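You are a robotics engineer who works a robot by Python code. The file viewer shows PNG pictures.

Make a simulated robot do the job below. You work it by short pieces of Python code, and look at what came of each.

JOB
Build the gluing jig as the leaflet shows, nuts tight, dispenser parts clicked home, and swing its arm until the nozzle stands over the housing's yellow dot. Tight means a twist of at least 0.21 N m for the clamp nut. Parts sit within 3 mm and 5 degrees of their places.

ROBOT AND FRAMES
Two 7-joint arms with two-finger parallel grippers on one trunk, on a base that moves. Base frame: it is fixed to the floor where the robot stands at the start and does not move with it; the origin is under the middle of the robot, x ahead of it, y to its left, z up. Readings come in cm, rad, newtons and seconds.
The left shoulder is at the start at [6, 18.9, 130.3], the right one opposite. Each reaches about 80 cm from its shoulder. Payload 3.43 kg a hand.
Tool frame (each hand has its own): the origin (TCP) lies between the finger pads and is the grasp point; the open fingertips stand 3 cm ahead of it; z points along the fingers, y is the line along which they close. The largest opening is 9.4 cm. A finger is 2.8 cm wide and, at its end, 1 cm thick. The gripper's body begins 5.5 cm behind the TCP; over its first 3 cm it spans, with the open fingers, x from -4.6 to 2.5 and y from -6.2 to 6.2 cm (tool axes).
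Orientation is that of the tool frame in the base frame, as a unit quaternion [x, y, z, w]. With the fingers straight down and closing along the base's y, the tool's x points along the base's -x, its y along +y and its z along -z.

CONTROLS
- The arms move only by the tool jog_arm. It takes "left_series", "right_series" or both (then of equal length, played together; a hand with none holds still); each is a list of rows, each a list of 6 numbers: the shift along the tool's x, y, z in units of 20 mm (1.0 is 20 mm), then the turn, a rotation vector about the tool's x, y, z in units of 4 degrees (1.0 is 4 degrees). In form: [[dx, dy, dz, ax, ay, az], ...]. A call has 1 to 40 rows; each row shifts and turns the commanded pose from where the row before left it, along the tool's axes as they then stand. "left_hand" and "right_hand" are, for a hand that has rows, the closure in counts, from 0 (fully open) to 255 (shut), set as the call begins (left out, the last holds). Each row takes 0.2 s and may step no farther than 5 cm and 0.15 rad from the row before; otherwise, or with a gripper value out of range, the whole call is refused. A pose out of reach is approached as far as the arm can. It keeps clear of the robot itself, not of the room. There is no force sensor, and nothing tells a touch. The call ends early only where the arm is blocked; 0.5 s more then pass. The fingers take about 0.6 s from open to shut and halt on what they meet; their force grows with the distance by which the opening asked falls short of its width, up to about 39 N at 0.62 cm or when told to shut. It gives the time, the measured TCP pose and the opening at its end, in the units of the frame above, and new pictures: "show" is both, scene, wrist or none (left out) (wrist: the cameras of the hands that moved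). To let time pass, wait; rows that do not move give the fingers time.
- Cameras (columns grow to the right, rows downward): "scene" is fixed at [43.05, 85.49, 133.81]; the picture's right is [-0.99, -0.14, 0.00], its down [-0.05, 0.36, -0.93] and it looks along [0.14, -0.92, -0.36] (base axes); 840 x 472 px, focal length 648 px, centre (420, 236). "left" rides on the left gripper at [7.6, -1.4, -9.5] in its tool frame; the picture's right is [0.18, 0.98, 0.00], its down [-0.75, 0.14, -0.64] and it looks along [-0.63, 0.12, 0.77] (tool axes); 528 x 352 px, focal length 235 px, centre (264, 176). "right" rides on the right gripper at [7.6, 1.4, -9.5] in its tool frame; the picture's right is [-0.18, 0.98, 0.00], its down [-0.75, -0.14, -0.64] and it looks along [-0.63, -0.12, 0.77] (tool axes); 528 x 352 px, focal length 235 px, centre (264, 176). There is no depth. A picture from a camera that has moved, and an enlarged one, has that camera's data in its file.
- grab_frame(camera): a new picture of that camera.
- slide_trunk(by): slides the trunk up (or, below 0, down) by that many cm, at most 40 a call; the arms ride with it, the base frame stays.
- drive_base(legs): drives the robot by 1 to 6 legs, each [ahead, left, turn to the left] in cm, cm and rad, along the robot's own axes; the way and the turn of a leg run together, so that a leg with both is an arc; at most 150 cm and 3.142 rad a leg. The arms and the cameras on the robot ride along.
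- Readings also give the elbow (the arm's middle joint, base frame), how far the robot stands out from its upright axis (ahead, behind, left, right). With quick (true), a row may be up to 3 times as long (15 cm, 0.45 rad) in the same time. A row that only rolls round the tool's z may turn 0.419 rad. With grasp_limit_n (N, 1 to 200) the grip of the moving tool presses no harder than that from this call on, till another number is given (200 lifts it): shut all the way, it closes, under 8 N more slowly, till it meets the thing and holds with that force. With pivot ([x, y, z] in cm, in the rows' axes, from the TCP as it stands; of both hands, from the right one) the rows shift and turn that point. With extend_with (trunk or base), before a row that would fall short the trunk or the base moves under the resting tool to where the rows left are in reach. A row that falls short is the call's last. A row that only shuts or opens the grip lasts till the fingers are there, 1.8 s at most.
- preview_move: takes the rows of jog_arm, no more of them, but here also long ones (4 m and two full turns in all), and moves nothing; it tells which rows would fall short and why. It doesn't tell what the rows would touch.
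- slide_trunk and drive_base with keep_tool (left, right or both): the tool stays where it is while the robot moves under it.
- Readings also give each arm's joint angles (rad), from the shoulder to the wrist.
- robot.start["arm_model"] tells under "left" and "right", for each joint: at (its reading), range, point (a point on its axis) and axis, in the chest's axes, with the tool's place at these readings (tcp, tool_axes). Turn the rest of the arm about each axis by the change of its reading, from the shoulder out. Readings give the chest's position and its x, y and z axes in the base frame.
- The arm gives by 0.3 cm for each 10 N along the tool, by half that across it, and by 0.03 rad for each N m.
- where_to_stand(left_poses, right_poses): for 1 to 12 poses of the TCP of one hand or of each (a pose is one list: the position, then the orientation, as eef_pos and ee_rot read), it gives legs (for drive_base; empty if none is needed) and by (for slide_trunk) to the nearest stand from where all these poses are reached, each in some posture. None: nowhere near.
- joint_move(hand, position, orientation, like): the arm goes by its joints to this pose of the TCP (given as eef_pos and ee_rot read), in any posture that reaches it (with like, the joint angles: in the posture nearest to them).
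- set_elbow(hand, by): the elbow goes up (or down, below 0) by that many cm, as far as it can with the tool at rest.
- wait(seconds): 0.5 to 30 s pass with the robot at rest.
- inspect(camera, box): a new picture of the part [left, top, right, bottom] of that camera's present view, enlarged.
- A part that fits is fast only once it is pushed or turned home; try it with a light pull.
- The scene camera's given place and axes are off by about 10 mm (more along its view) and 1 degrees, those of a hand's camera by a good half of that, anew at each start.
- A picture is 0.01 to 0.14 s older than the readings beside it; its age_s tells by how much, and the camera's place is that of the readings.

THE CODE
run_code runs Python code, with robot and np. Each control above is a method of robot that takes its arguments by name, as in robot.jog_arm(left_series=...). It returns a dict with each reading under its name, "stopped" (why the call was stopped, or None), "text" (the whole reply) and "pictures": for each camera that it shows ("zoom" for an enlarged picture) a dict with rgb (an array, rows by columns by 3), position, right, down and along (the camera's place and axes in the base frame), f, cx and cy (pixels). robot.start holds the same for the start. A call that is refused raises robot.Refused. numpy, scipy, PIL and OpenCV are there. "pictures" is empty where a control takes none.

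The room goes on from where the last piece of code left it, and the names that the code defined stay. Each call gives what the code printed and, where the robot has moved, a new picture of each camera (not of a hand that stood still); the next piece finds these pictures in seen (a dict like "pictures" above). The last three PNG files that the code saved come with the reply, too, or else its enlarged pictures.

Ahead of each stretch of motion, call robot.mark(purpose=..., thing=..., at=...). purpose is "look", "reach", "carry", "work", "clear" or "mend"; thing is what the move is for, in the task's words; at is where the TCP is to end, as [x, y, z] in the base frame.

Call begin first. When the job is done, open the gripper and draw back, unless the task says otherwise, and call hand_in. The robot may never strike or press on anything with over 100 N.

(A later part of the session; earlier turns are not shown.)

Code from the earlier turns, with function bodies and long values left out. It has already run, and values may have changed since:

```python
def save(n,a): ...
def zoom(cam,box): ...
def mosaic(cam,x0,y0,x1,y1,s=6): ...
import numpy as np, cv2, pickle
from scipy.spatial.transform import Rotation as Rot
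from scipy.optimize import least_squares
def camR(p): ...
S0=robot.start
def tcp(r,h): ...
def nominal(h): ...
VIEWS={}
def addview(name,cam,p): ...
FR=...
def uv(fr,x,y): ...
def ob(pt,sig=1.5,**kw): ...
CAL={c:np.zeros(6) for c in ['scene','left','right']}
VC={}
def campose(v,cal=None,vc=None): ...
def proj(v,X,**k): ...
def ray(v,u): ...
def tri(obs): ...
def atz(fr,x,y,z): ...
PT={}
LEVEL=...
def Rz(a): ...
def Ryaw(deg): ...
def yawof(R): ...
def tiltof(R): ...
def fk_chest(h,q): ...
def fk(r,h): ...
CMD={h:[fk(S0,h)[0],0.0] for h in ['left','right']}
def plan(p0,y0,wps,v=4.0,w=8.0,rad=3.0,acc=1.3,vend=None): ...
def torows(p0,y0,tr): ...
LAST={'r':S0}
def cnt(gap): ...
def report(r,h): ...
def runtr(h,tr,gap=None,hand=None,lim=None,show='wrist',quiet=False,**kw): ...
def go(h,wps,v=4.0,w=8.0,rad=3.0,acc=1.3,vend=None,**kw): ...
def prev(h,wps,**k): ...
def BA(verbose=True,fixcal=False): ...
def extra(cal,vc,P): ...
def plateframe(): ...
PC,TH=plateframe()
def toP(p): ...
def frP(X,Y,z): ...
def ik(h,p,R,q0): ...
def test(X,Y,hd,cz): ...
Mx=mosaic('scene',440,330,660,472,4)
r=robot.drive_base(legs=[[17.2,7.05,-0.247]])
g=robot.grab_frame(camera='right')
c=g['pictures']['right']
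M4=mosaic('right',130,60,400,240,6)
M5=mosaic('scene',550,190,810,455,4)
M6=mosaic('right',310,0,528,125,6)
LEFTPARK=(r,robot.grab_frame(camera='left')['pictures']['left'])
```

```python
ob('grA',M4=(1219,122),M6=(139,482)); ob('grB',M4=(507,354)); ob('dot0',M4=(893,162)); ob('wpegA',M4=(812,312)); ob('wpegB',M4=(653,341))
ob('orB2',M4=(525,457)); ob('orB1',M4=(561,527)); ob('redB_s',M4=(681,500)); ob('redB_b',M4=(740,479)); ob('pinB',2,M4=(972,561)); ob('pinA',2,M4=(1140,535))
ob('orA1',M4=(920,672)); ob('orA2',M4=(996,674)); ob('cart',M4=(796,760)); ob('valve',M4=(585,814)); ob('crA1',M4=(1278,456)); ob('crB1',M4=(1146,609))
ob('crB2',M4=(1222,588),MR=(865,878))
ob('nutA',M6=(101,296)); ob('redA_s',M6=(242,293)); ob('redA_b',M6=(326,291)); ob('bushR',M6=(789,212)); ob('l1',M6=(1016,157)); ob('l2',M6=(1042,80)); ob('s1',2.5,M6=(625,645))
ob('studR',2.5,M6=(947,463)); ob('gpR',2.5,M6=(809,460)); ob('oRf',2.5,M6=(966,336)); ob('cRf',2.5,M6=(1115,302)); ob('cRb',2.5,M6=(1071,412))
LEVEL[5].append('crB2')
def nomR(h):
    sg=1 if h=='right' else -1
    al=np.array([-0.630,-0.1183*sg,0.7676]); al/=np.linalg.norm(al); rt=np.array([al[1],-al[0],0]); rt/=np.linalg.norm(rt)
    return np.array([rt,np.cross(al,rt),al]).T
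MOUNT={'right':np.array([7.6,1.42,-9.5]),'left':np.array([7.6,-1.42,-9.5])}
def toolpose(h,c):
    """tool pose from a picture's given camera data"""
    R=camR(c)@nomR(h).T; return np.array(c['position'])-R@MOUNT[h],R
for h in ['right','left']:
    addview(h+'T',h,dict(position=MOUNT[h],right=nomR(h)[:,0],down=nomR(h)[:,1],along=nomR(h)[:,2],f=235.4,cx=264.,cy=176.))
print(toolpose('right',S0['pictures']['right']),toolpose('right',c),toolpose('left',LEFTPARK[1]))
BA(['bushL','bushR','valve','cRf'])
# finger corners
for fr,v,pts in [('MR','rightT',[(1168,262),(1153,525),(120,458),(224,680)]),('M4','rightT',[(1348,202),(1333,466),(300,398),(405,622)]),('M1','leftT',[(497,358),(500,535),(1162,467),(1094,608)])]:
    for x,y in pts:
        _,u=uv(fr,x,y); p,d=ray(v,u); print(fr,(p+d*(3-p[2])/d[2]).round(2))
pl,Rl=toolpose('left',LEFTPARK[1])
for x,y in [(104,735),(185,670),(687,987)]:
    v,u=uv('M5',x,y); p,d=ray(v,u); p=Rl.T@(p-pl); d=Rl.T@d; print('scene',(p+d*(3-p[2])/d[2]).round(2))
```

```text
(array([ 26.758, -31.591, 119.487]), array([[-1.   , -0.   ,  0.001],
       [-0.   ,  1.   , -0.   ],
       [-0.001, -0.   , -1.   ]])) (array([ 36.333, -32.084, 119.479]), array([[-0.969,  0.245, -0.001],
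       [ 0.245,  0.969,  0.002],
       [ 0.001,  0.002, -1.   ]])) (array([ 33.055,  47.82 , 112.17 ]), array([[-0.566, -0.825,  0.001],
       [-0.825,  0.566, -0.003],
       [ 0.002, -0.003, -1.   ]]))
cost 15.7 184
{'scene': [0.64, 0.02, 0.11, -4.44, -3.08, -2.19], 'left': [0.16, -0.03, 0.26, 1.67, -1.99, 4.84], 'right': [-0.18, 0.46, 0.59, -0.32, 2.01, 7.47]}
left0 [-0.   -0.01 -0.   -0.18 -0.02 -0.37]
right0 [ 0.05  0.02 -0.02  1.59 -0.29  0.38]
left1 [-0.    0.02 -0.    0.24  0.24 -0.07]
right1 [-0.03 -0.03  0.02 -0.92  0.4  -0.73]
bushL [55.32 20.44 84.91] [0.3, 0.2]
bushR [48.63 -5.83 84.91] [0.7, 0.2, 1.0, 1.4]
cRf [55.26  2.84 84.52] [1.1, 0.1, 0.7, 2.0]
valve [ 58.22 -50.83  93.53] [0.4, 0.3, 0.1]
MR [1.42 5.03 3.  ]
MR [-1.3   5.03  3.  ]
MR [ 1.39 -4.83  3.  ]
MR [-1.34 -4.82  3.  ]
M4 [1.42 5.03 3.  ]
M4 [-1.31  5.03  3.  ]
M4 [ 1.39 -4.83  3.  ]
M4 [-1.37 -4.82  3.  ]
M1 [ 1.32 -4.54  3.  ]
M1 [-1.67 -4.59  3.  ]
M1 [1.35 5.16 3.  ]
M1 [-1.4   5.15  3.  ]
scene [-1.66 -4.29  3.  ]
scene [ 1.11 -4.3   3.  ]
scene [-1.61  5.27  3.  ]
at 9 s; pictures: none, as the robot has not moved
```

```python
FW,FG=1.37,4.9
FOB=[]
for fr,v,pts in [('MR','rightT',[(1168,262,1,1),(1153,525,-1,1),(120,458,1,-1),(224,680,-1,-1)]),('M1','leftT',[(497,358,1,-1),(1162,467,1,1),(1094,608,-1,1)])]:
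    for x,y,a,b in pts: FOB.append((v,uv(fr,x,y)[1],np.array([a*FW,b*FG,3.0]),.6))
SOB=[(uv('M5',x,y)[1],pl+Rl@np.array([a*FW,b*FG,3.0]),1.0) for x,y,a,b in [(104,735,-1,-1),(185,670,1,-1),(687,987,-1,1)]]
def extra(cal,vc,P):
    r=[(proj(v,X,cal=cal,vc={})-u)/s for v,u,X,s in FOB]
    r+=[(proj('scene0',X,cal=cal,vc={})-u)/s for u,X,s in SOB]
    return r
BA(['bushL','bushR','valve','cRf','crA1','crB1','crB2','l1'])
print(np.round(extra(CAL,VC,PT),2).tolist())
PC,TH=plateframe(); print(PC,np.degrees(TH))
```

```text
cost 23.8 204
{'scene': [0.24, -0.27, 0.36, -5.11, 0.36, -1.51], 'left': [-0.14, -0.13, 0.09, -1.89, -2.22, 6.58], 'right': [-0.26, 0.47, 0.67, -2.13, 0.61, 10.16]}
left0 [ 0.1   0.   -0.04  0.28 -0.28 -1.02]
right0 [ 0.03  0.02 -0.01  1.27 -0.21  0.2 ]
left1 [ 0.05  0.02  0.03  0.44 -0.88  0.02]
right1 [-0.06 -0.05  0.05 -0.94  0.37 -1.01]
bushL [55.5  20.15 85.04] [0.2, 0.3]
bushR [48.72 -6.08 85.04] [0.8, 0.5, 1.0, 1.2]
cRf [55.38  2.55 84.65] [1.2, 0.1, 0.9, 2.2]
crA1 [ 61.11 -24.82  84.05] [0.4, 0.1, 0.6]
crB1 [ 65.68 -31.15  84.05] [0.7, 0.7, 0.5, 0.5]
crB2 [ 66.   -28.17  84.05] [0.1, 0.2]
l1 [50.46  0.23 83.69] [0.7, 0.6, 0.3, 1.0]
valve [ 58.14 -51.    93.66] [0.0, 0.1, 0.1]
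[[-0.38, -0.32], [-0.09, 0.44], [0.18, -0.23], [0.54, 0.18], [-0.74, -0.12], [0.15, 0.04], [0.68, -0.57], [-1.17, -0.74], [-1.5, -0.42], [1.16, 0.57]]
[57.719  5.563  0.   ] -14.453509187037074
at 9 s; pictures: none, as the robot has not moved
```

```python
def mosaic(cam,x0,y0,x1,y1,s=6):
    W,H={'scene':(840,472)}.get(cam,(528,352))
    bw,bh=W/s,H/s
    out=np.zeros((int(round((y1-y0)*s)),int(round((x1-x0)*s)),3),np.uint8)
    base=robot.grab_frame(camera=cam)['pictures'][cam]
    ny=max(1,int(np.ceil((y1-y0-4)/(bh-4)))); nx=max(1,int(np.ceil((x1-x0-4)/(bw-4))))
    for y in np.linspace(y0-1,max(y0-1,y1-bh+2),ny):
        for x in np.linspace(x0-1,max(x0-1,x1-bw+2),nx):
            xx=int(np.clip(x,0,W-bw)); yy=int(np.clip(y,0,H-bh))
            z=zoom(cam,[xx,yy,int(xx+bw),int(yy+bh)])
            k=z['f']/base['f']; a=s/k
            im=z['rgb'].astype(np.float32); ref=base['rgb'][yy:int(yy+bh),xx:int(xx+bw)].reshape(-1,3).mean(0)
            im=np.clip(im*(ref/im.reshape(-1,3).mean(0)),0,255).astype(np.uint8)
            M=np.array([[a,0,(-z['cx']/k+base['cx']-x0)*s+(a-1)*.5],[0,a,(-z['cy']/k+base['cy']-y0)*s+(a-1)*.5]])
            w=cv2.warpAffine(im,M,out.shape[1::-1],flags=cv2.INTER_LINEAR)
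            m=cv2.warpAffine(np.ones(im.shape[:2],np.uint8)*255,M,out.shape[1::-1])
            out[m>=254]=w[m>=254]
    mosaic.base=base
    return out
IM={}
def shot(name,cam,box,s=6,gam=0.8,sv=True):
    im=mosaic(cam,*box,s); v='scene0'
    if cam!='scene':
        v=f"{cam}@{LAST['r']['clock']}"
        if v not in VIEWS: addview(v,cam,mosaic.base); VIEWS[v]['cmd']=(CMD[cam][0].copy(),CMD[cam][1]); VIEWS[v]['tool']=toolpose(cam,mosaic.base)
    FR[name]=(v,box[0],box[1],s); IM[name]=im
    if sv: save(name+'.png',(255*(im/255.)**gam).astype(np.uint8))
    return v
def report(r,h):
    p,R=tcp(r,h); pf,Rf=fk(r,h); s=f"t={r['clock']} cmd {CMD[h][0].round(2)} {CMD[h][1]:.1f} | read-cmd {(p-CMD[h][0]).round(2)} gap {r[h+'_finger_gap']} chestz {r['chest position'][2]}"
    if h in r.get('pictures',{}):
        pc,Rc=toolpose(h,r['pictures'][h]); s+=f" | cam-cmd {(pc-CMD[h][0]).round(2)} dyaw {(yawof(Rc)-CMD[h][1]+180)%360-180:.2f} tilt {tiltof(Rc).round(2)}"
    print(s, '' if not r['stopped'] else 'STOPPED: '+str(r['stopped']))
pr,Rr=toolpose('right',c); CMD['right']=[pr,yawof(Rr)]; CMD['left']=[pl,yawof(Rl)]
crA2=atz('MR',1004,792,PT['crA1'][2]); cA=(crA2+PT['crA1'])/2; d=crA2-PT['crA1']; yA=np.degrees(np.arctan2(d[1],d[0])); print(cA,yA,np.linalg.norm(d))
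prev('right',[(55,-26,104,45),(cA[0],cA[1],98,yA),(cA[0],cA[1],92,yA)])
robot.mark(purpose='reach',thing='first cradle',at=[cA[0],cA[1],86.1])
r=go('right',[(cA[0]-1.5,cA[1]-.5,99,yA,5),(cA[0],cA[1],92,yA)],gap=3.2)
shot('A1','right',[150,20,400,260],5)
shot('A2','scene',[340,170,470,310],6)
```

```text
[ 61.567 -23.39   84.047] 72.0853160375485 3.0045209790070566
15 rows: every row is in reach
t=12.8 cmd [ 61.57 -23.39  92.  ] 72.1 | read-cmd [-0.31 -0.11  0.16] gap 3.2 chestz 130.17 | cam-cmd [-0.25 -0.19  0.12] dyaw -0.16 tilt [-0.14  0.07]
at 13 s; pictures: scene, right, A1.png, A2.png
```

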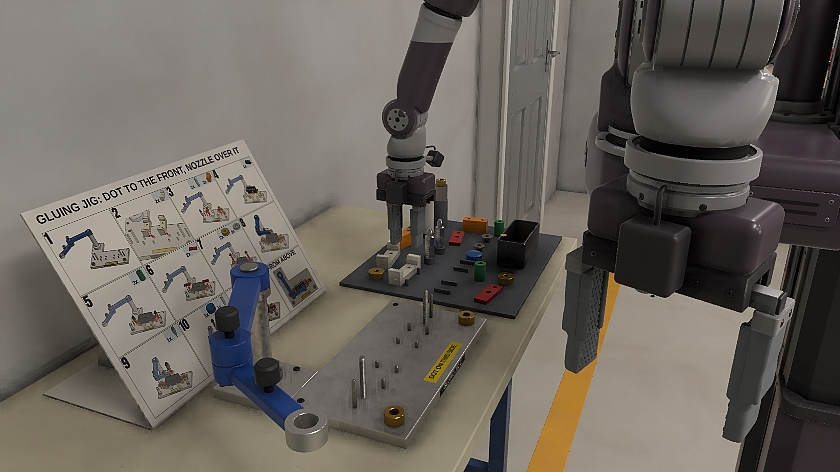

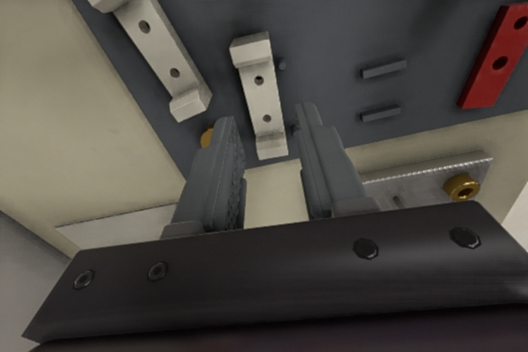

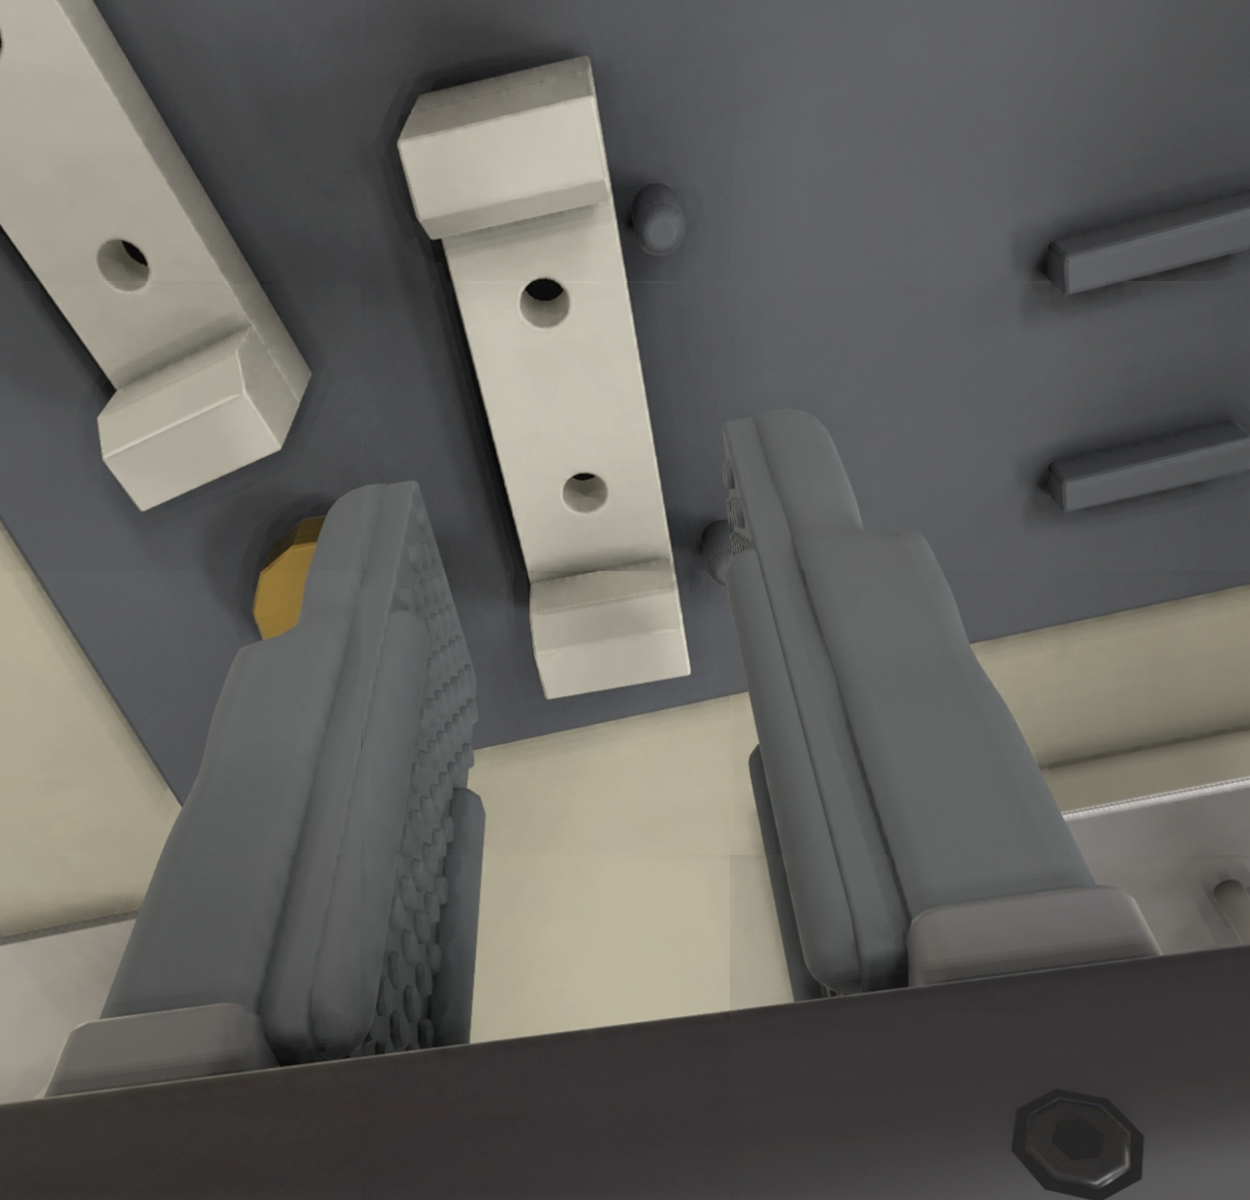

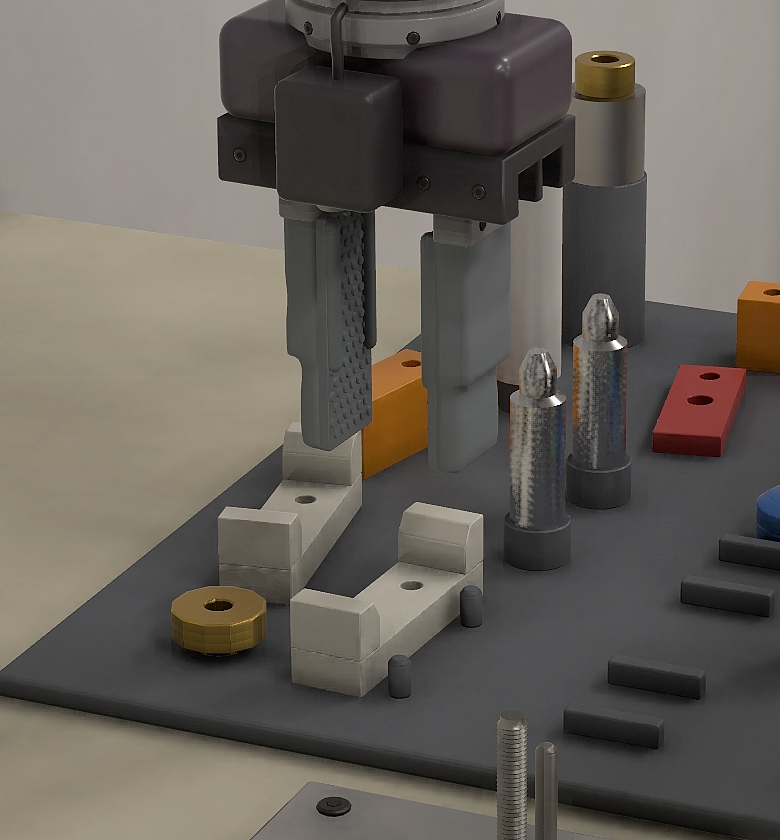

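```python
ob('crA1',2,A1=(544,302)); ob('crA2',2,A1=(585,492),MR=(1004,792)); ob('crB2',2,A1=(124,264))
LEVEL[5].append('crA2')
shot('A3','right',[420,0,528,215],4); 
v=FR['A1'][0]; pt,Rt=VIEWS[v]['tool']
for x,y in [(724,421),(415,482)]:
    _,u=uv('A1',x,y); p,d=ray('rightT',u); print((p+d*(3-p[2])/d[2]).round(2))
for n in ['crA1','crB2','redA_b','redA_s','bushR']: print(n,(proj(v,PT[n])-[150,20])*5-.5,(proj(v,PT[n])-[420,0])*4-.5)
for a,b in [(-1,-1),(1,-1),(-1,1)]: print((proj('scene0',pt+Rt@[a*1.37,b*1.8,3])-[340,170])*6-.5)
```

```text
[1.4  1.74 3.  ]
[ 1.36 -1.74  3.  ]
crA1 [552.72  312.619] [-637.924  329.995]
crB2 [133.79  274.549] [-973.068  299.54 ]
redA_b [1746.975  224.372] [317.48  259.398]
redA_s [1849.707   26.445] [399.666 101.056]
bushR [1576.504  865.747] [181.103 772.498]
[323.302 454.482]
[365.534 424.682]
[428.504 474.475]
at 13 s; pictures: A3.png
```

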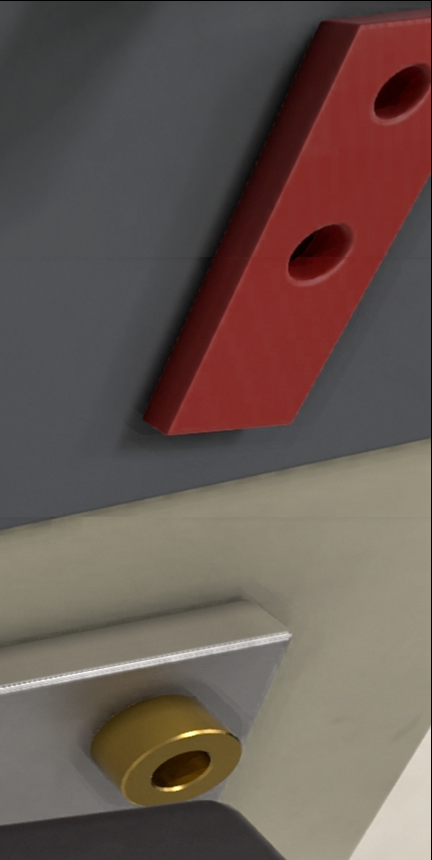

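```python
ob('redA_b',2.5,A3=(320,254)); ob('redA_s',2.5,A3=(403,94)); ob('bushR',2.5,A3=(181,769))
for x,y,b in [(724,421,1),(415,482,-1)]: FOB.append(('rightT',uv('A1',x,y)[1],np.array([1.38,b*1.74,3.0]),.5))
def truetool(v,vc=None):
    V=VIEWS[v]; h=V['cam']; d=(VC if vc is None else vc).get(v,np.zeros(6))
    R=Rot.from_rotvec(d[3:]).as_matrix()@V['R']@nomR(h).T; return V['pos']+d[:3]-R@MOUNT[h],R
SOB2=[(uv('A2',x,y)[1],v,np.array([a*1.33,b*1.74,2.97]),.5) for x,y,a,b in [(328,450,-1,-1),(372,423,1,-1),(429,468,-1,1)]]
def extra(cal,vc,P):
    r=[(proj(v,X,cal=cal,vc={})-u)/s for v,u,X,s in FOB]
    r+=[(proj('scene0',X,cal=cal,vc={})-u)/(s*1.5) for u,X,s in SOB]
    for u,v,X,s in SOB2:
        p,R=truetool(v,vc); r.append((proj('scene0',p+R@X,cal=cal,vc={})-u)/s)
    return r
BA(['bushL','bushR','valve','cRf','crA1','crA2','crB1','crB2','l1','redA_b'])
print(np.round(extra(CAL,VC,PT),1).tolist())
p,R=truetool(v); print(p,yawof(R),tiltof(R),p-CMD['right'][0])
```

```text
cost 27.3 226
{'scene': [0.24, -0.25, 0.29, -5.21, -0.11, -2.56], 'left': [-0.14, -0.13, 0.11, -1.58, -1.97, 6.09], 'right': [-0.23, 0.45, 0.7, -2.96, -1.44, 8.94]}
left0 [ 0.11 -0.03 -0.06 -0.15 -0.41 -1.08]
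right0 [ 0.02  0.02  0.01  1.54 -0.01 -0.03]
left1 [ 0.05  0.01  0.02  0.25 -0.61 -0.03]
right1 [-0.06 -0.07  0.09 -0.41  0.23 -0.84]
right@12.8 [-0.01  0.03  0.01  0.29 -1.48  0.38]
bushL [55.52 20.13 84.96] [0.1, 0.1]
bushR [48.75 -6.15 84.96] [0.8, 0.3, 1.0, 1.1, 0.7]
cRf [55.42  2.5  84.56] [1.2, 0.4, 0.9, 2.3]
crA1 [ 61.18 -24.92  83.95] [0.3, 0.5, 0.9, 1.1]
crA2 [ 62.09 -22.04  83.95] [0.1, 0.2]
crB1 [ 65.77 -31.25  83.95] [0.8, 0.8, 0.6, 0.7]
crB2 [ 66.09 -28.28  83.95] [0.8, 0.3, 0.7]
l1 [50.49  0.17 83.6 ] [0.8, 0.8, 0.2, 1.1]
redA_b [ 45.76 -17.51  83.58] [1.0, 0.6, 0.5, 0.6, 1.9]
valve [ 58.23 -51.12  93.6 ] [0.1, 0.2, 0.1]
[[0.1, -0.4], [0.4, 0.6], [-0.1, -0.4], [0.4, 0.2], [-0.8, -0.2], [0.4, 0.2], [0.8, -0.4], [0.0, 0.5], [-0.3, -0.7], [-0.8, -0.8], [-1.1, -0.5], [0.5, 0.1], [-0.3, 0.6], [-1.3, 0.0], [-0.1, 1.1]]
[ 61.312 -23.547  92.137] 71.94653845791223 [-0.058  0.088] [-0.255 -0.158  0.137]
at 13 s; pictures: none, as the robot has not moved
```

```python
for x,y in [(443,240),(530,582),(612,205),(670,558)]:
    q=atz('A1',x,y,83.95); print((Rz(np.radians(72.5)).T@(q-(PT['crA1']+PT['crA2'])/2)).round(2))
PC,TH=plateframe(); THD=np.degrees(TH); print(PC,THD)
OFF=np.array([-0.255,-0.158,0.137])   # true minus commanded
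def C(p): return np.asarray(p,float)-OFF
def grip(h='right',lim=15,hand=255,n=1,show='wrist'):
    tr=np.array([np.r_[CMD[h][0],CMD[h][1]]]*n); return runtr(h,tr,hand=hand,lim=lim,show=show)
cA=(PT['crA1']+PT['crA2'])/2
t=C([cA[0],cA[1],86.0])
go('right',[(t[0],t[1],89.5,72.6),(*t,72.6)],v=2.5,vend=.8,show='none')
r=grip(lim=15)
shot('B1','right',[190,20,350,230],6)
```

```text
[-2.63 -1.2  -0.  ]
[ 2.95 -1.23 -0.  ]
[-2.6   1.19 -0.  ]
[ 2.98  1.16 -0.  ]
[57.756  5.516  0.   ] -14.409114149260928
t=14.3 cmd [ 61.89 -23.32  85.86] 72.6 | read-cmd [-0.39  0.01  0.14] gap 3.2 chestz 130.17 
t=15.2 cmd [ 61.89 -23.32  85.86] 72.6 | read-cmd [-0.4  -0.19  0.14] gap 2.34 chestz 130.17 | cam-cmd [-0.36 -0.08  0.02] dyaw -0.20 tilt [ 0.01 -0.05]
at 15 s; pictures: scene, right, B1.png
```

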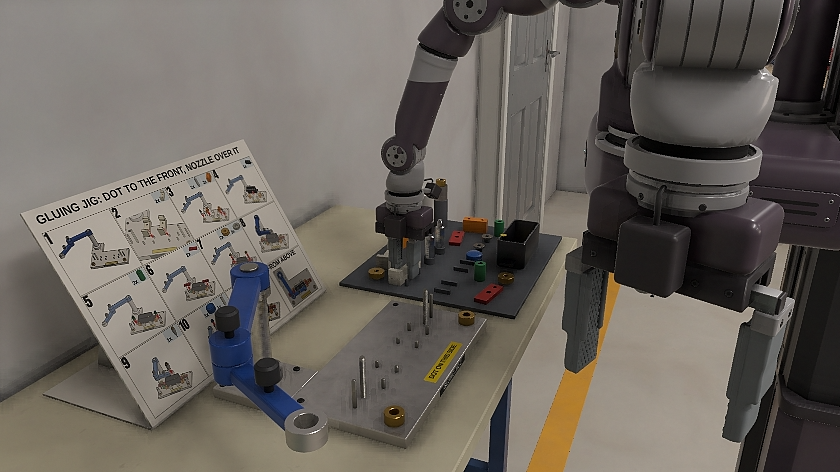

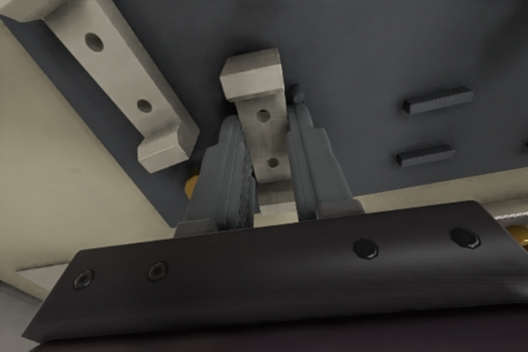

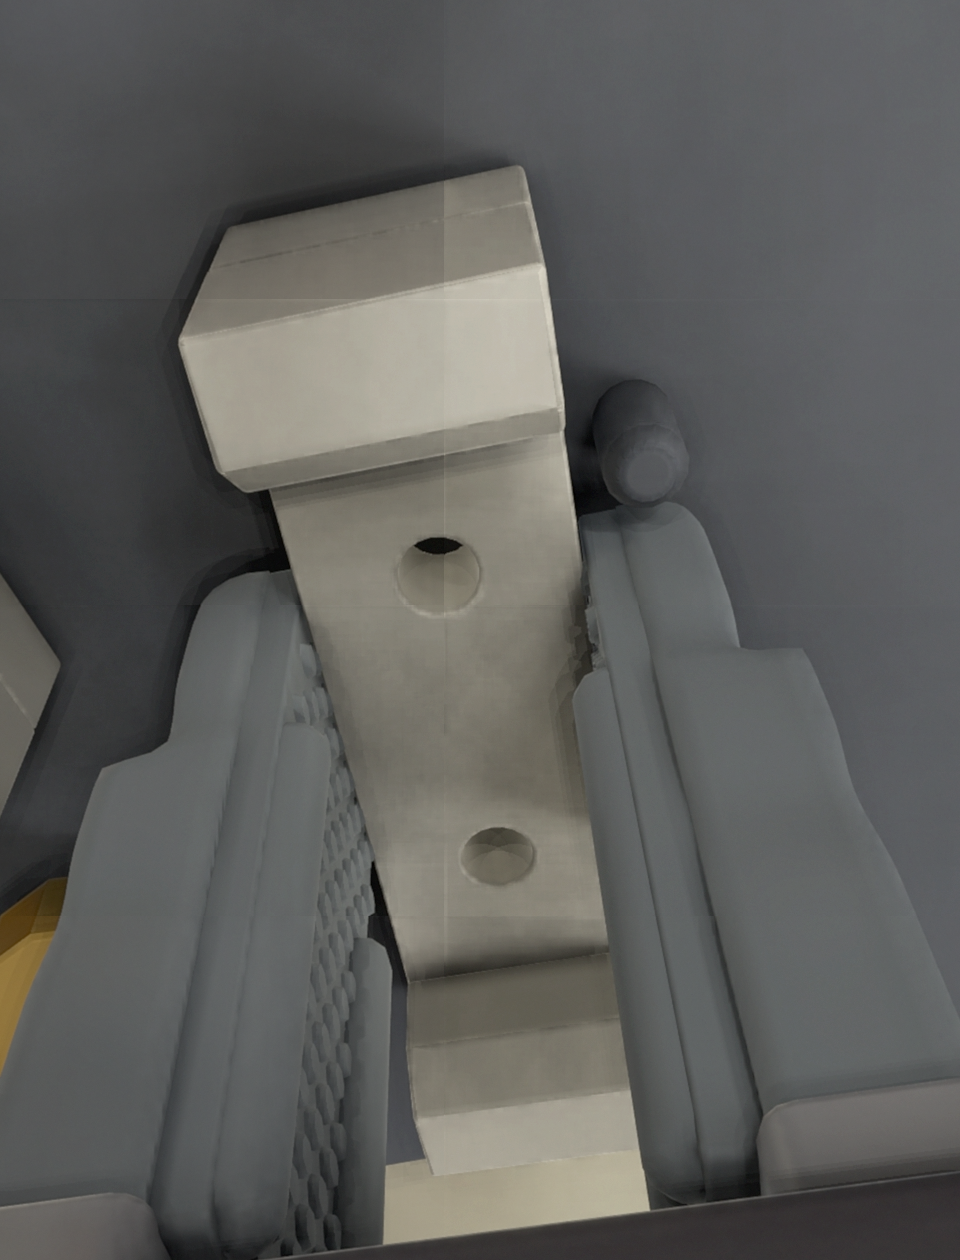

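```python
from scipy.spatial import ConvexHull
from scipy.ndimage import map_coordinates, gaussian_filter
def curview(cam):
    if cam=='scene': return 'scene0'
    v=f"{cam}@{LAST['r']['clock']}"
    if v not in VIEWS:
        b=robot.grab_frame(camera=cam)['pictures'][cam]; addview(v,cam,b); VIEWS[v]['cmd']=(CMD[cam][0].copy(),CMD[cam][1]); VIEWS[v]['tool']=toolpose(cam,b)
    return v
ang=np.linspace(0,2*np.pi,72,endpoint=False); CIRC=np.c_[np.cos(ang),np.sin(ang),0*ang]
def outline(v,X,prof,n=120):
    """prof: list of (dz,r); silhouette in base pixels"""
    P=np.vstack([proj(v,np.asarray(X)+CIRC*r+[0,0,dz]) for dz,r in prof]); P=P[ConvexHull(P).vertices]; P=np.vstack([P,P[:1]])
    s=np.r_[0,np.cumsum(np.linalg.norm(np.diff(P,axis=0),axis=1))]; t=np.linspace(0,s[-1],n,endpoint=False)
    Q=np.c_[np.interp(t,s,P[:,0]),np.interp(t,s,P[:,1])]; T=np.roll(Q,-1,0)-np.roll(Q,1,0); T/=np.linalg.norm(T,axis=1)[:,None]
    return Q,np.c_[T[:,1],-T[:,0]]
SHEET=[]
def fitshape(cam,v,X,profs,rng=5.,label='',scale=False,u0=None,keep=None):
    """finds the 2D shift of the projected outlines; returns base pixel of X"""
    W,H={'scene':(840,472)}.get(cam,(528,352)); V=VIEWS[v]
    uc=proj(v,X); o=[outline(v,X,p) for p in profs]; Q=np.vstack([a for a,b in o]); N=np.vstack([b for a,b in o])
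    if u0 is not None: Q=Q+(u0-uc); uc=np.array(u0,float)
    if keep is not None: m=keep(Q-uc); Q=Q[m];N=N[m]
    lo,hi=Q.min(0)-rng-2,Q.max(0)+rng+2; c=(lo+hi)/2
    bw=max(hi[0]-lo[0],(hi[1]-lo[1])*W/H,W/6); bh=bw*H/W
    x0=int(np.clip(c[0]-bw/2,0,W-bw)); y0=int(np.clip(c[1]-bh/2,0,H-bh))
    z=zoom(cam,[x0,y0,min(W,int(np.ceil(x0+bw))),min(H,int(np.ceil(y0+bh)))]); k=z['f']/V['f']
    tz=lambda U:(U-[V['cx'],V['cy']])*k+[z['cx'],z['cy']]-.5
    im=np.log(z['rgb'].astype(np.float32)+12); sg=1.3
    gx=np.stack([gaussian_filter(im[...,i],sg,order=(0,1)) for i in range(3)],-1); gy=np.stack([gaussian_filter(im[...,i],sg,order=(1,0)) for i in range(3)],-1)
    Qz=tz(Q); cz=tz(uc)
    def score(d,s=1.,order=0):
        P=((Qz-cz)*s+cz)[None]+d[:,None,:]
        if order==0:
            xi=np.clip(np.rint(P[...,0]).astype(int),0,W-1); yi=np.clip(np.rint(P[...,1]).astype(int),0,H-1); a,b=gx[yi,xi],gy[yi,xi]
        else:
            a=np.stack([map_coordinates(gx[...,i],[P[...,1],P[...,0]],order=1) for i in range(3)],-1); b=np.stack([map_coordinates(gy[...,i],[P[...,1],P[...,0]],order=1) for i in range(3)],-1)
        gn=np.linalg.norm(a*N[None,:,:1]+b*N[None,:,1:],axis=-1); gt=np.linalg.norm(-a*N[None,:,1:]+b*N[None,:,:1],axis=-1)
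        return np.sqrt(np.clip(gn-gt,0,None)+1e-4).mean(1)
    R=int(rng*k); g=np.mgrid[-R:R+1,-R:R+1].reshape(2,-1).T.astype(float); best=(-1,)
    for s in ([.88,.92,.96,1,1.04,1.08,1.12] if scale else [1.]):
        sc=score(g,s); i=sc.argmax()
        if sc[i]>best[0]: best=(sc[i],g[i],s)
    g=best[1]+np.mgrid[-1.5:1.6:.25,-1.5:1.6:.25].reshape(2,-1).T; b2=(-1,)
    for s in (best[2]+np.arange(-.03,.031,.01) if scale else [1.]):
        sc=score(g,s,1); i=sc.argmax()
        if sc[i]>b2[0]: b2=(sc[i],g[i],s)
    _,d,s=b2
    P=(Qz-cz)*s+cz+d; cc=(P.min(0)+P.max(0))/2; hw=(P.max(0)-P.min(0)).max()/2+14; a=240/(2*hw)
    M=np.array([[a,0,120-a*cc[0]],[0,a,120-a*cc[1]]]); t=cv2.warpAffine(z['rgb'],M,(240,240),flags=cv2.INTER_CUBIC)
    t=np.clip(255*(t/max(np.percentile(t,99),60))**.8,0,255).astype(np.uint8)
    for p in ((P-cc)*a+120)[::3]: cv2.circle(t,(int(round(p[0]*8)),int(round(p[1]*8))),8,(255,0,255),-1,cv2.LINE_AA,3)
    cv2.putText(t,f"{label} {b2[0]:.2f}"+(f" s{s:.2f}" if scale else ''),(3,14),0,.45,(0,255,255),1); SHEET.append(t)
    fitshape.s=s; fitshape.score=b2[0]
    return uc+d/k
def sheet(n='sheet.png',cols=5):
    T=SHEET[:]; SHEET.clear(); cols=min(cols,len(T))
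    while len(T)%cols: T.append(np.zeros((240,240,3),np.uint8))
    save(n,np.vstack([np.hstack(T[i:i+cols]) for i in range(0,len(T),cols)]))
def locate(v,pairs,sp=.2,sr=.0015,sig=.3):
    """camera pose of a hand view from landmarks [(X,u)]"""
    def f(d): return np.r_[np.concatenate([(proj(v,X,vc={v:d})-u)/sig for X,u in pairs]),d[:3]/sp,d[3:]/sr]
    s=least_squares(f,np.zeros(6),loss='soft_l1',x_scale=[.1]*3+[.001]*3); VC[v]=s.x
    p,R=truetool(v); c0,y0=VIEWS[v]['cmd']
    print('vc',(s.x*[1,1,1,1e3,1e3,1e3]).round(2),'res',[round(float(np.linalg.norm(proj(v,X)-u)*6),1) for X,u in pairs],'true-cmd',(p-c0).round(3),'dyaw',round((yawof(R)-y0+180)%360-180,2),'tilt',tiltof(R).round(2))
    return p,R
def ontool(u,z,h='right'):
    p,d=ray(h+'T',u); return p+d*(z-p[2])/d[2]
v=curview('right')
pairs=[(PT[n],fitshape('right',v,PT[n],[[(0,.31)]],label=n,scale=True)) for n in ['crB1','crB2']]
locate(v,pairs)
hs=[fitshape('right','rightT',[x,0,2.05],[[(0,.31)]],label='hole',scale=True) for x in (1.5,-1.5)]
for z in (1.9,2.0,2.1,2.2):
    a,b=[ontool(u,z) for u in hs]; print(z,a,b,np.linalg.norm(a-b))
sheet()
```

```text
vc [ 0.22 -0.07 -0.15  0.19 -0.07 -0.4 ] res [1.8, 3.1] true-cmd [-0.14  -0.147 -0.124] dyaw -0.23 tilt [ 0.01 -0.04]
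1.9 [1.577 0.032 1.9  ] [-1.453  0.018  1.9  ] 3.0295612070130487
2.0 [1.529 0.023 2.   ] [-1.527  0.009  2.   ] 3.0567260155391653
2.1 [1.482 0.014 2.1  ] [-1.602 -0.     2.1  ] 3.083890824065285
2.2 [1.435 0.005 2.2  ] [-1.676 -0.01   2.2  ] 3.1110556325914036
at 15 s; pictures: sheet.png
```

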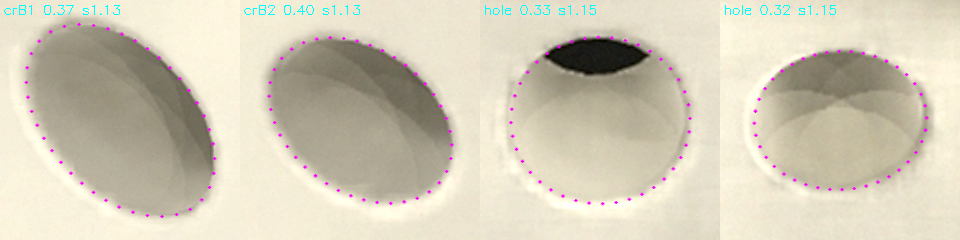

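```python
OFF=np.array([-0.2,-0.13,0.05])
t=C(frP(0,-3.5,88.15)); p0=CMD['right'][0]
robot.mark(purpose='carry',thing='first cradle',at=list(frP(0,-3.5,86.7)))
r=go('right',[(p0[0],p0[1],95,72.6,4),(t[0]+.5,t[1]-1,96,THD,4),(*t,THD)],vend=.8)
ZP=PT['l1'][2]
v=curview('right')
def pinprof(h,r=.3): return [[(-h,r),(-.25,r),(0,r*.5)]]
LM={}
for sx,a in [(-1,'f'),(1,'b')]:
    for sy,b in [(1,'L'),(-1,'R')]:
        LM['c'+b+a]=(frP(1.5*sx,3.5*sy,ZP+1.0),pinprof(1.0)); LM['o'+b+a]=(frP(1.5*sx,7.65*sy,ZP+1.4),pinprof(1.4))
for sy,b in [(1,'L'),(-1,'R')]:
    LM['stud'+b]=(frP(0,10.5*sy,ZP+6.0),[[(-6,.4),(-.15,.4),(0,.3)]]); LM['gp'+b]=(frP(0,12.9*sy,ZP+4.1),pinprof(4.1)); LM['bush'+b]=(frP(-5.8,13.5*sy,ZP+1.4),[[(0,.65)],[(-1.4,1.3),(0,1.3)]])
for n in LM:
    if n in PT: print(n,toP(PT[n]).round(2),proj(v,LM[n][0]).round())
shot('C1','right',[100,0,440,230],4)
shot('C2','scene',[340,280,480,400],6)
```

```text
t=19.2 cmd [57.09  2.26 88.1 ] -14.4 | read-cmd [-0.32  0.06  0.11] gap 2.34 chestz 130.32 | cam-cmd [-0.2   0.02  0.08] dyaw 0.11 tilt [ 0.12 -0.19] 
cLf [-1.51  3.51 84.56] [390.  81.]
oLf [-1.48  7.68 84.96] [480.  67.]
cRf [-1.51 -3.51 84.56] [261. 105.]
oRf [-1.52 -7.68 84.96] [190. 121.]
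cLb [ 1.52  3.5  84.53] [383. 130.]
cRb [ 1.5  -3.51 84.54] [270. 149.]
oRb [ 1.51 -7.68 84.95] [208. 162.]
gpL [ 0.01 13.   87.68] [647.  98.]
bushL [-5.8  13.6  84.96] [711. -94.]
studR [ -0.   -10.55  89.6 ] [124. 204.]
gpR [  0.03 -12.96  87.68] [100. 185.]
bushR [ -5.82 -13.54  84.96] [43. 63.]
at 19 s; pictures: scene, right, C1.png, C2.png
```

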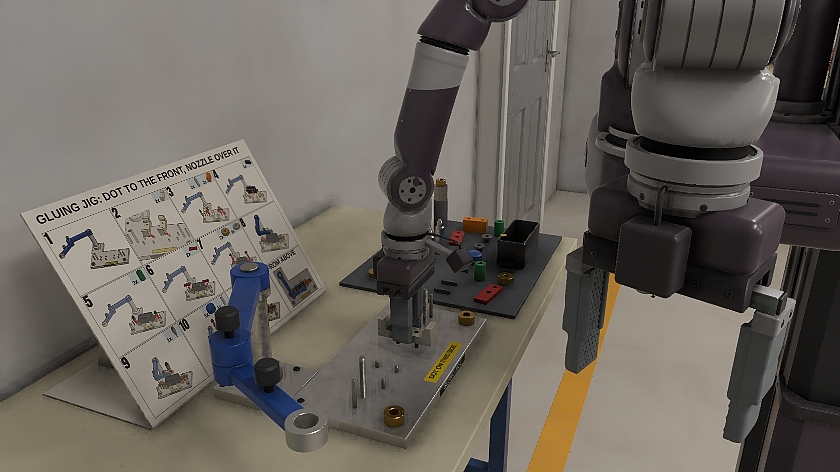

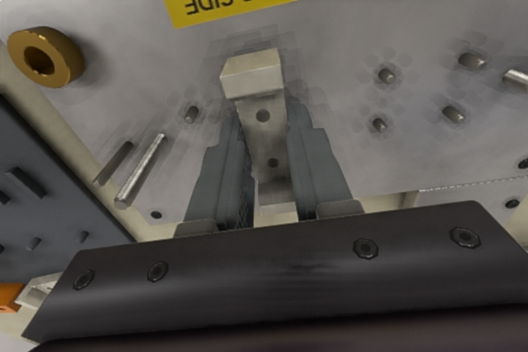

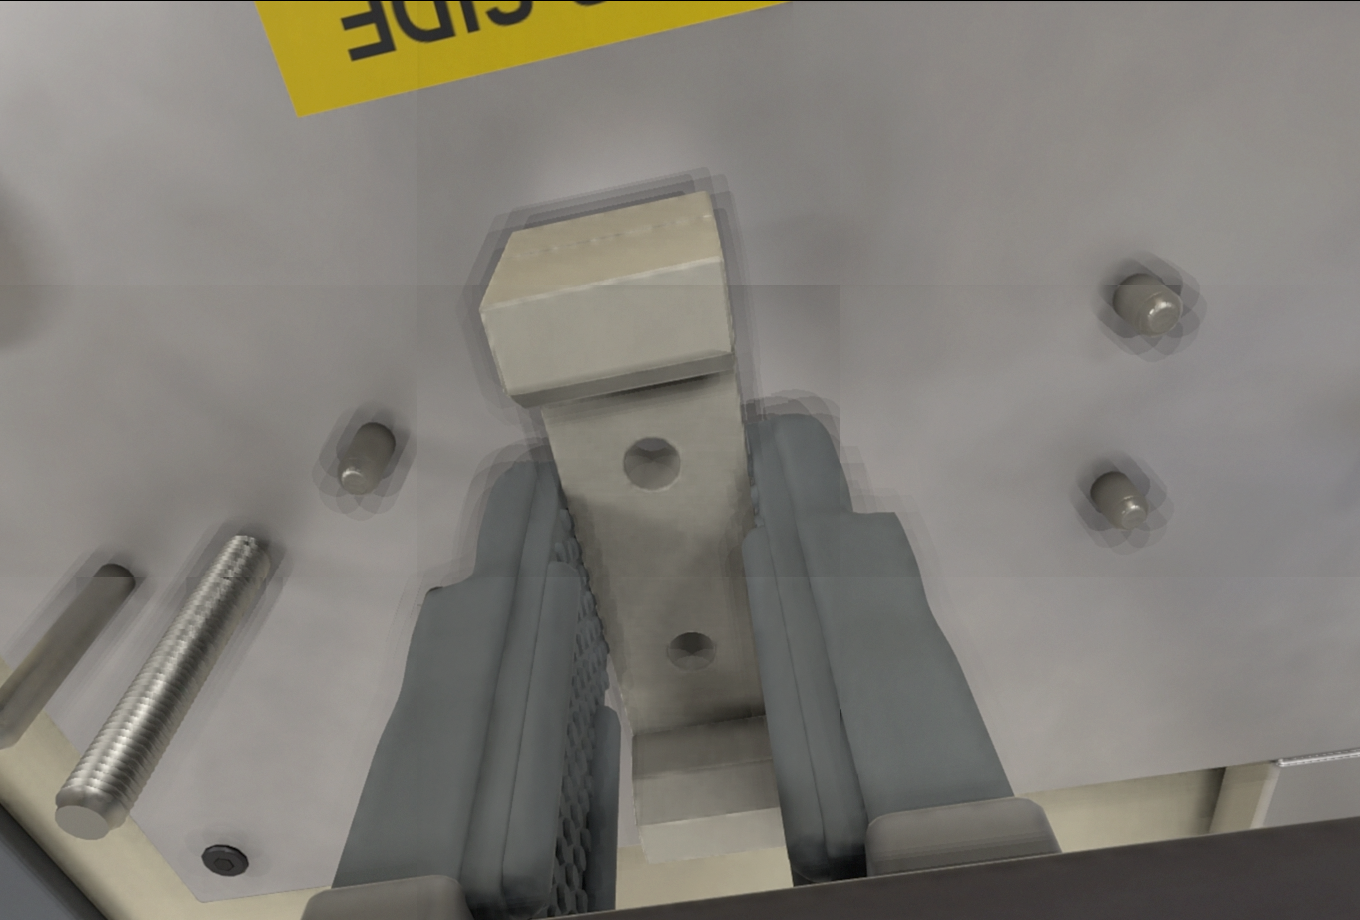

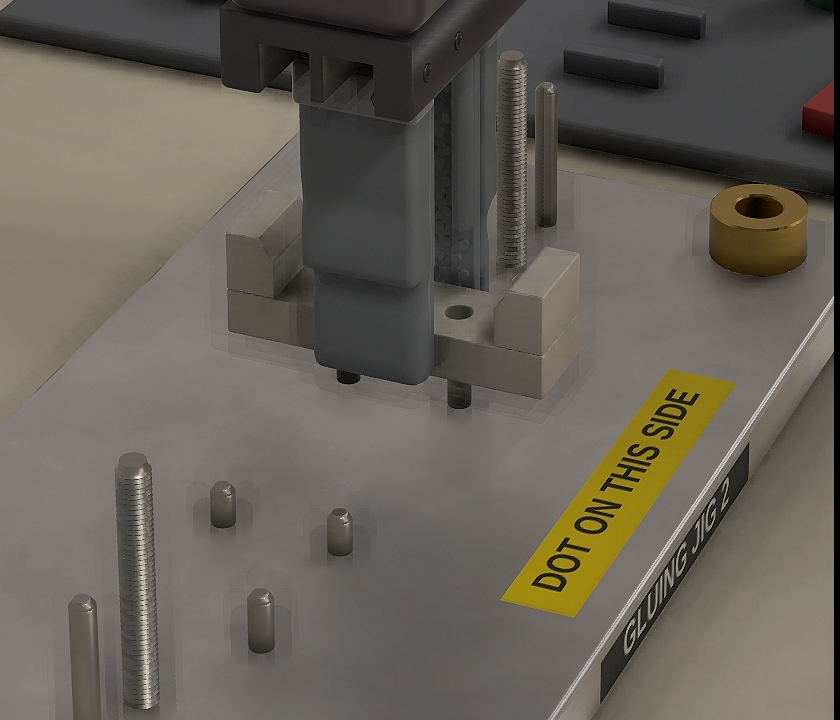

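```python
pairs=[]
for n in ['cLf','cLb','oLf','oLb','oRf','gpR','studR','bushR']:
    u=fitshape('right',v,LM[n][0],LM[n][1],label=n,rng=4); pairs.append((LM[n][0],u))
def corner(fr,x,y): return uv(fr,x,y)[1]
pairs.append((PT['l1'],corner('C1',297,117)))
p,R=locate(v,pairs)
hs=[fitshape('right','rightT',[x,0,1.9],[[(0,.355)]],label='hole',scale=True) for x in (1.5,-1.5)]
for z in (1.8,1.9):
    a,b=[ontool(u,z) for u in hs]; print(z,a,b,np.linalg.norm(a-b),toP(p+R@a),toP(p+R@b))
sheet()
```

```text
vc [ 0.1  -0.01 -0.14 -0.81 -0.23  0.14] res [0.1, 0.8, 6.1, 3.3, 0.5, 2.1, 4.7, 2.8, 3.0] true-cmd [-0.1    0.008 -0.062] dyaw 0.12 tilt [ 0.13 -0.24]
1.8 [1.625 0.022 1.8  ] [-1.392  0.015  1.8  ] 3.016478399272574 [-1.557 -3.329 86.233] [ 1.46  -3.33  86.243]
1.9 [1.577 0.013 1.9  ] [-1.466  0.006  1.9  ] 3.0437706176421093 [-1.509 -3.339 86.133] [ 1.535 -3.34  86.143]
at 19 s; pictures: sheet.png
```

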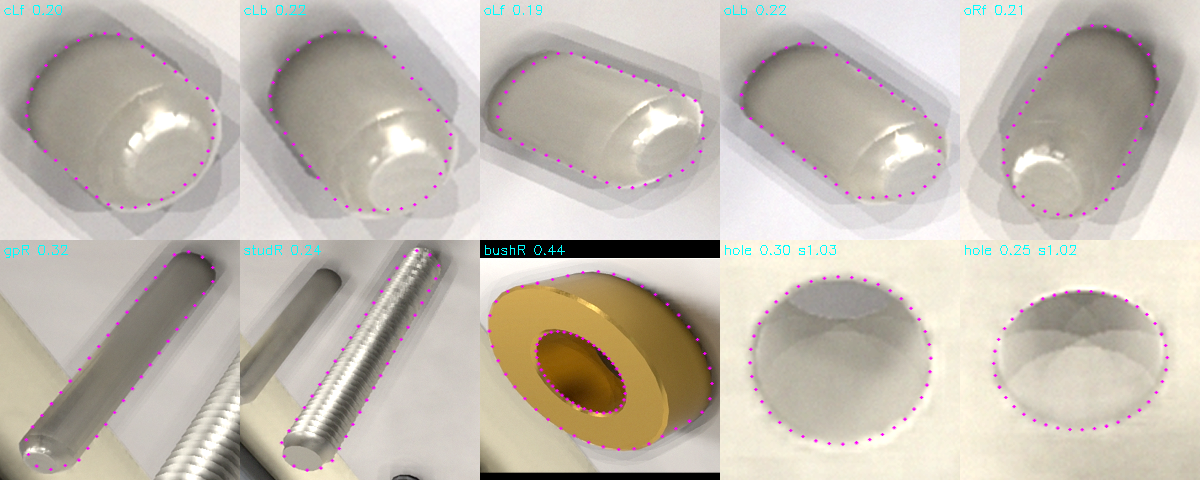

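```python
def Pv(dX,dY,dz=0): return Rz(TH)@np.array([dX,dY,dz])
p0,y0=CMD['right']; t=p0+Pv(0.02,-0.165); y1=y0-0.1
r=go('right',[(t[0],t[1],t[2]-.1,y1,.05),(t[0],t[1],t[2]-1.55,y1)],v=.5,acc=.3,w=3)
shot('D2','scene',[360,290,460,370],6)
v=curview('right')
def plateloc(names,extra=[],rng=4):
    v=curview('right'); pairs=list(extra)
    for n in names: pairs.append((LM[n][0],fitshape('right',v,LM[n][0],LM[n][1],label=n,rng=rng)))
    return locate(v,pairs)
p,R=plateloc(['cLf','cLb','oLb','gpR','studR','bushR'])
hs=[fitshape('right','rightT',[x,0,1.9],[[(0,.36)]],label='hole',scale=True) for x in (1.5,-1.5)]
for z in (1.8,):
    a,b=[ontool(u,z) for u in hs]; print(z,a,b,np.linalg.norm(a-b),toP(p+R@a),toP(p+R@b))
sheet(cols=4)
```

```text
t=20.6 cmd [57.06  2.09 86.55] -14.5 | read-cmd [-0.25 -0.04  0.13] gap 2.34 chestz 130.32 | cam-cmd [-0.24 -0.06  0.17] dyaw 0.18 tilt [ 0.05 -0.08] 
vc [ 0.13  0.06 -0.06 -2.6   0.27  0.8 ] res [1.7, 1.4, 0.4, 8.9, 3.1, 6.2] true-cmd [-0.118 -0.02   0.12 ] dyaw 0.23 tilt [ 0.03 -0.23]
1.8 [1.627 0.025 1.8  ] [-1.374  0.018  1.8  ] 3.0001774617818424 [-1.552 -3.523 84.867] [ 1.448 -3.523 84.872]
at 21 s; pictures: scene, right, D2.png, sheet.png
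```

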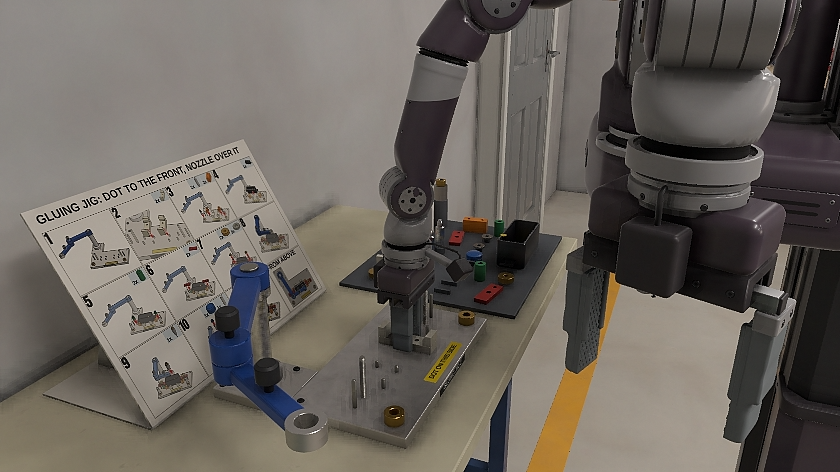

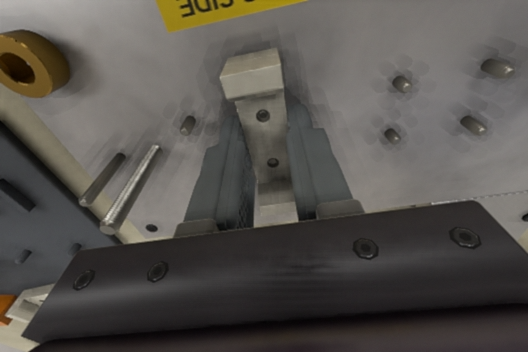

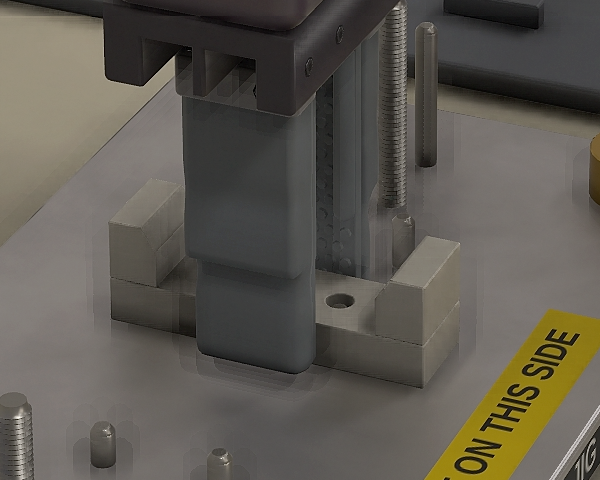

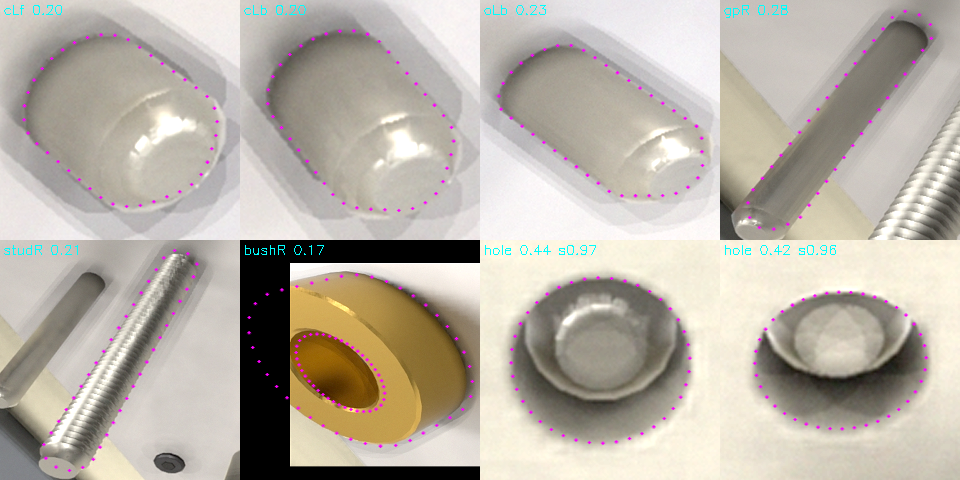

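```python
for n in LM:
    if n[0] in 'co': LM[n]=(LM[n][0],LM[n][1]+[[(0,.16)]])
for b in 'LR':
    LM['stud'+b]=(LM['stud'+b][0],[[(0,.3)]]); 
def release(gap,h='right',n=1,show='none'):
    tr=np.array([np.r_[CMD[h][0],CMD[h][1]]]*n); return runtr(h,tr,gap=gap,show=show,quiet=True)
p0,y0=CMD['right']
robot.mark(purpose='clear',thing='first cradle',at=[p0[0],p0[1],95])
release(3.6)
cB=(PT['crB1']+PT['crB2'])/2; d=PT['crB2']-PT['crB1']; yB=np.degrees(np.arctan2(d[1],d[0]))
OFF=np.array([-0.2,-0.15,-0.03]); t=C([cB[0],cB[1],85.95]); print(t,yB)
robot.mark(purpose='reach',thing='second cradle',at=list(t))
go('right',[(p0[0],p0[1],96,y0,4),(t[0],t[1],96,yB,4),(*t,yB)],vend=.7,show='none')
r=grip(lim=15)
v=curview('right')
hs=[fitshape('right','rightT',[x,0,1.9],[[(0,.355)]],label='hole',scale=True) for x in (1.5,-1.5)]
for z in (1.8,1.9):
    a,b=[ontool(u,z) for u in hs]; print(z,a,b,np.linalg.norm(a-b))
sheet()
```

```text
[ 66.129 -29.613  85.98 ] 83.71136634670113
t=25.8 cmd [ 66.13 -29.61  85.98] 83.7 | read-cmd [-0.15 -0.15  0.19] gap 3.64 chestz 130.31 
t=26.8 cmd [ 66.13 -29.61  85.98] 83.7 | read-cmd [-0.13 -0.1   0.23] gap 2.3 chestz 130.31 | cam-cmd [-0.16 -0.22  0.12] dyaw -0.03 tilt [-0.06  0.23] 
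1.8 [1.581 0.042 1.8  ] [-1.39   0.053  1.8  ] 2.971218685168048
1.9 [1.534 0.033 1.9  ] [-1.465  0.044  1.9  ] 2.9981014068208225
at 27 s; pictures: scene, right, sheet.png
```

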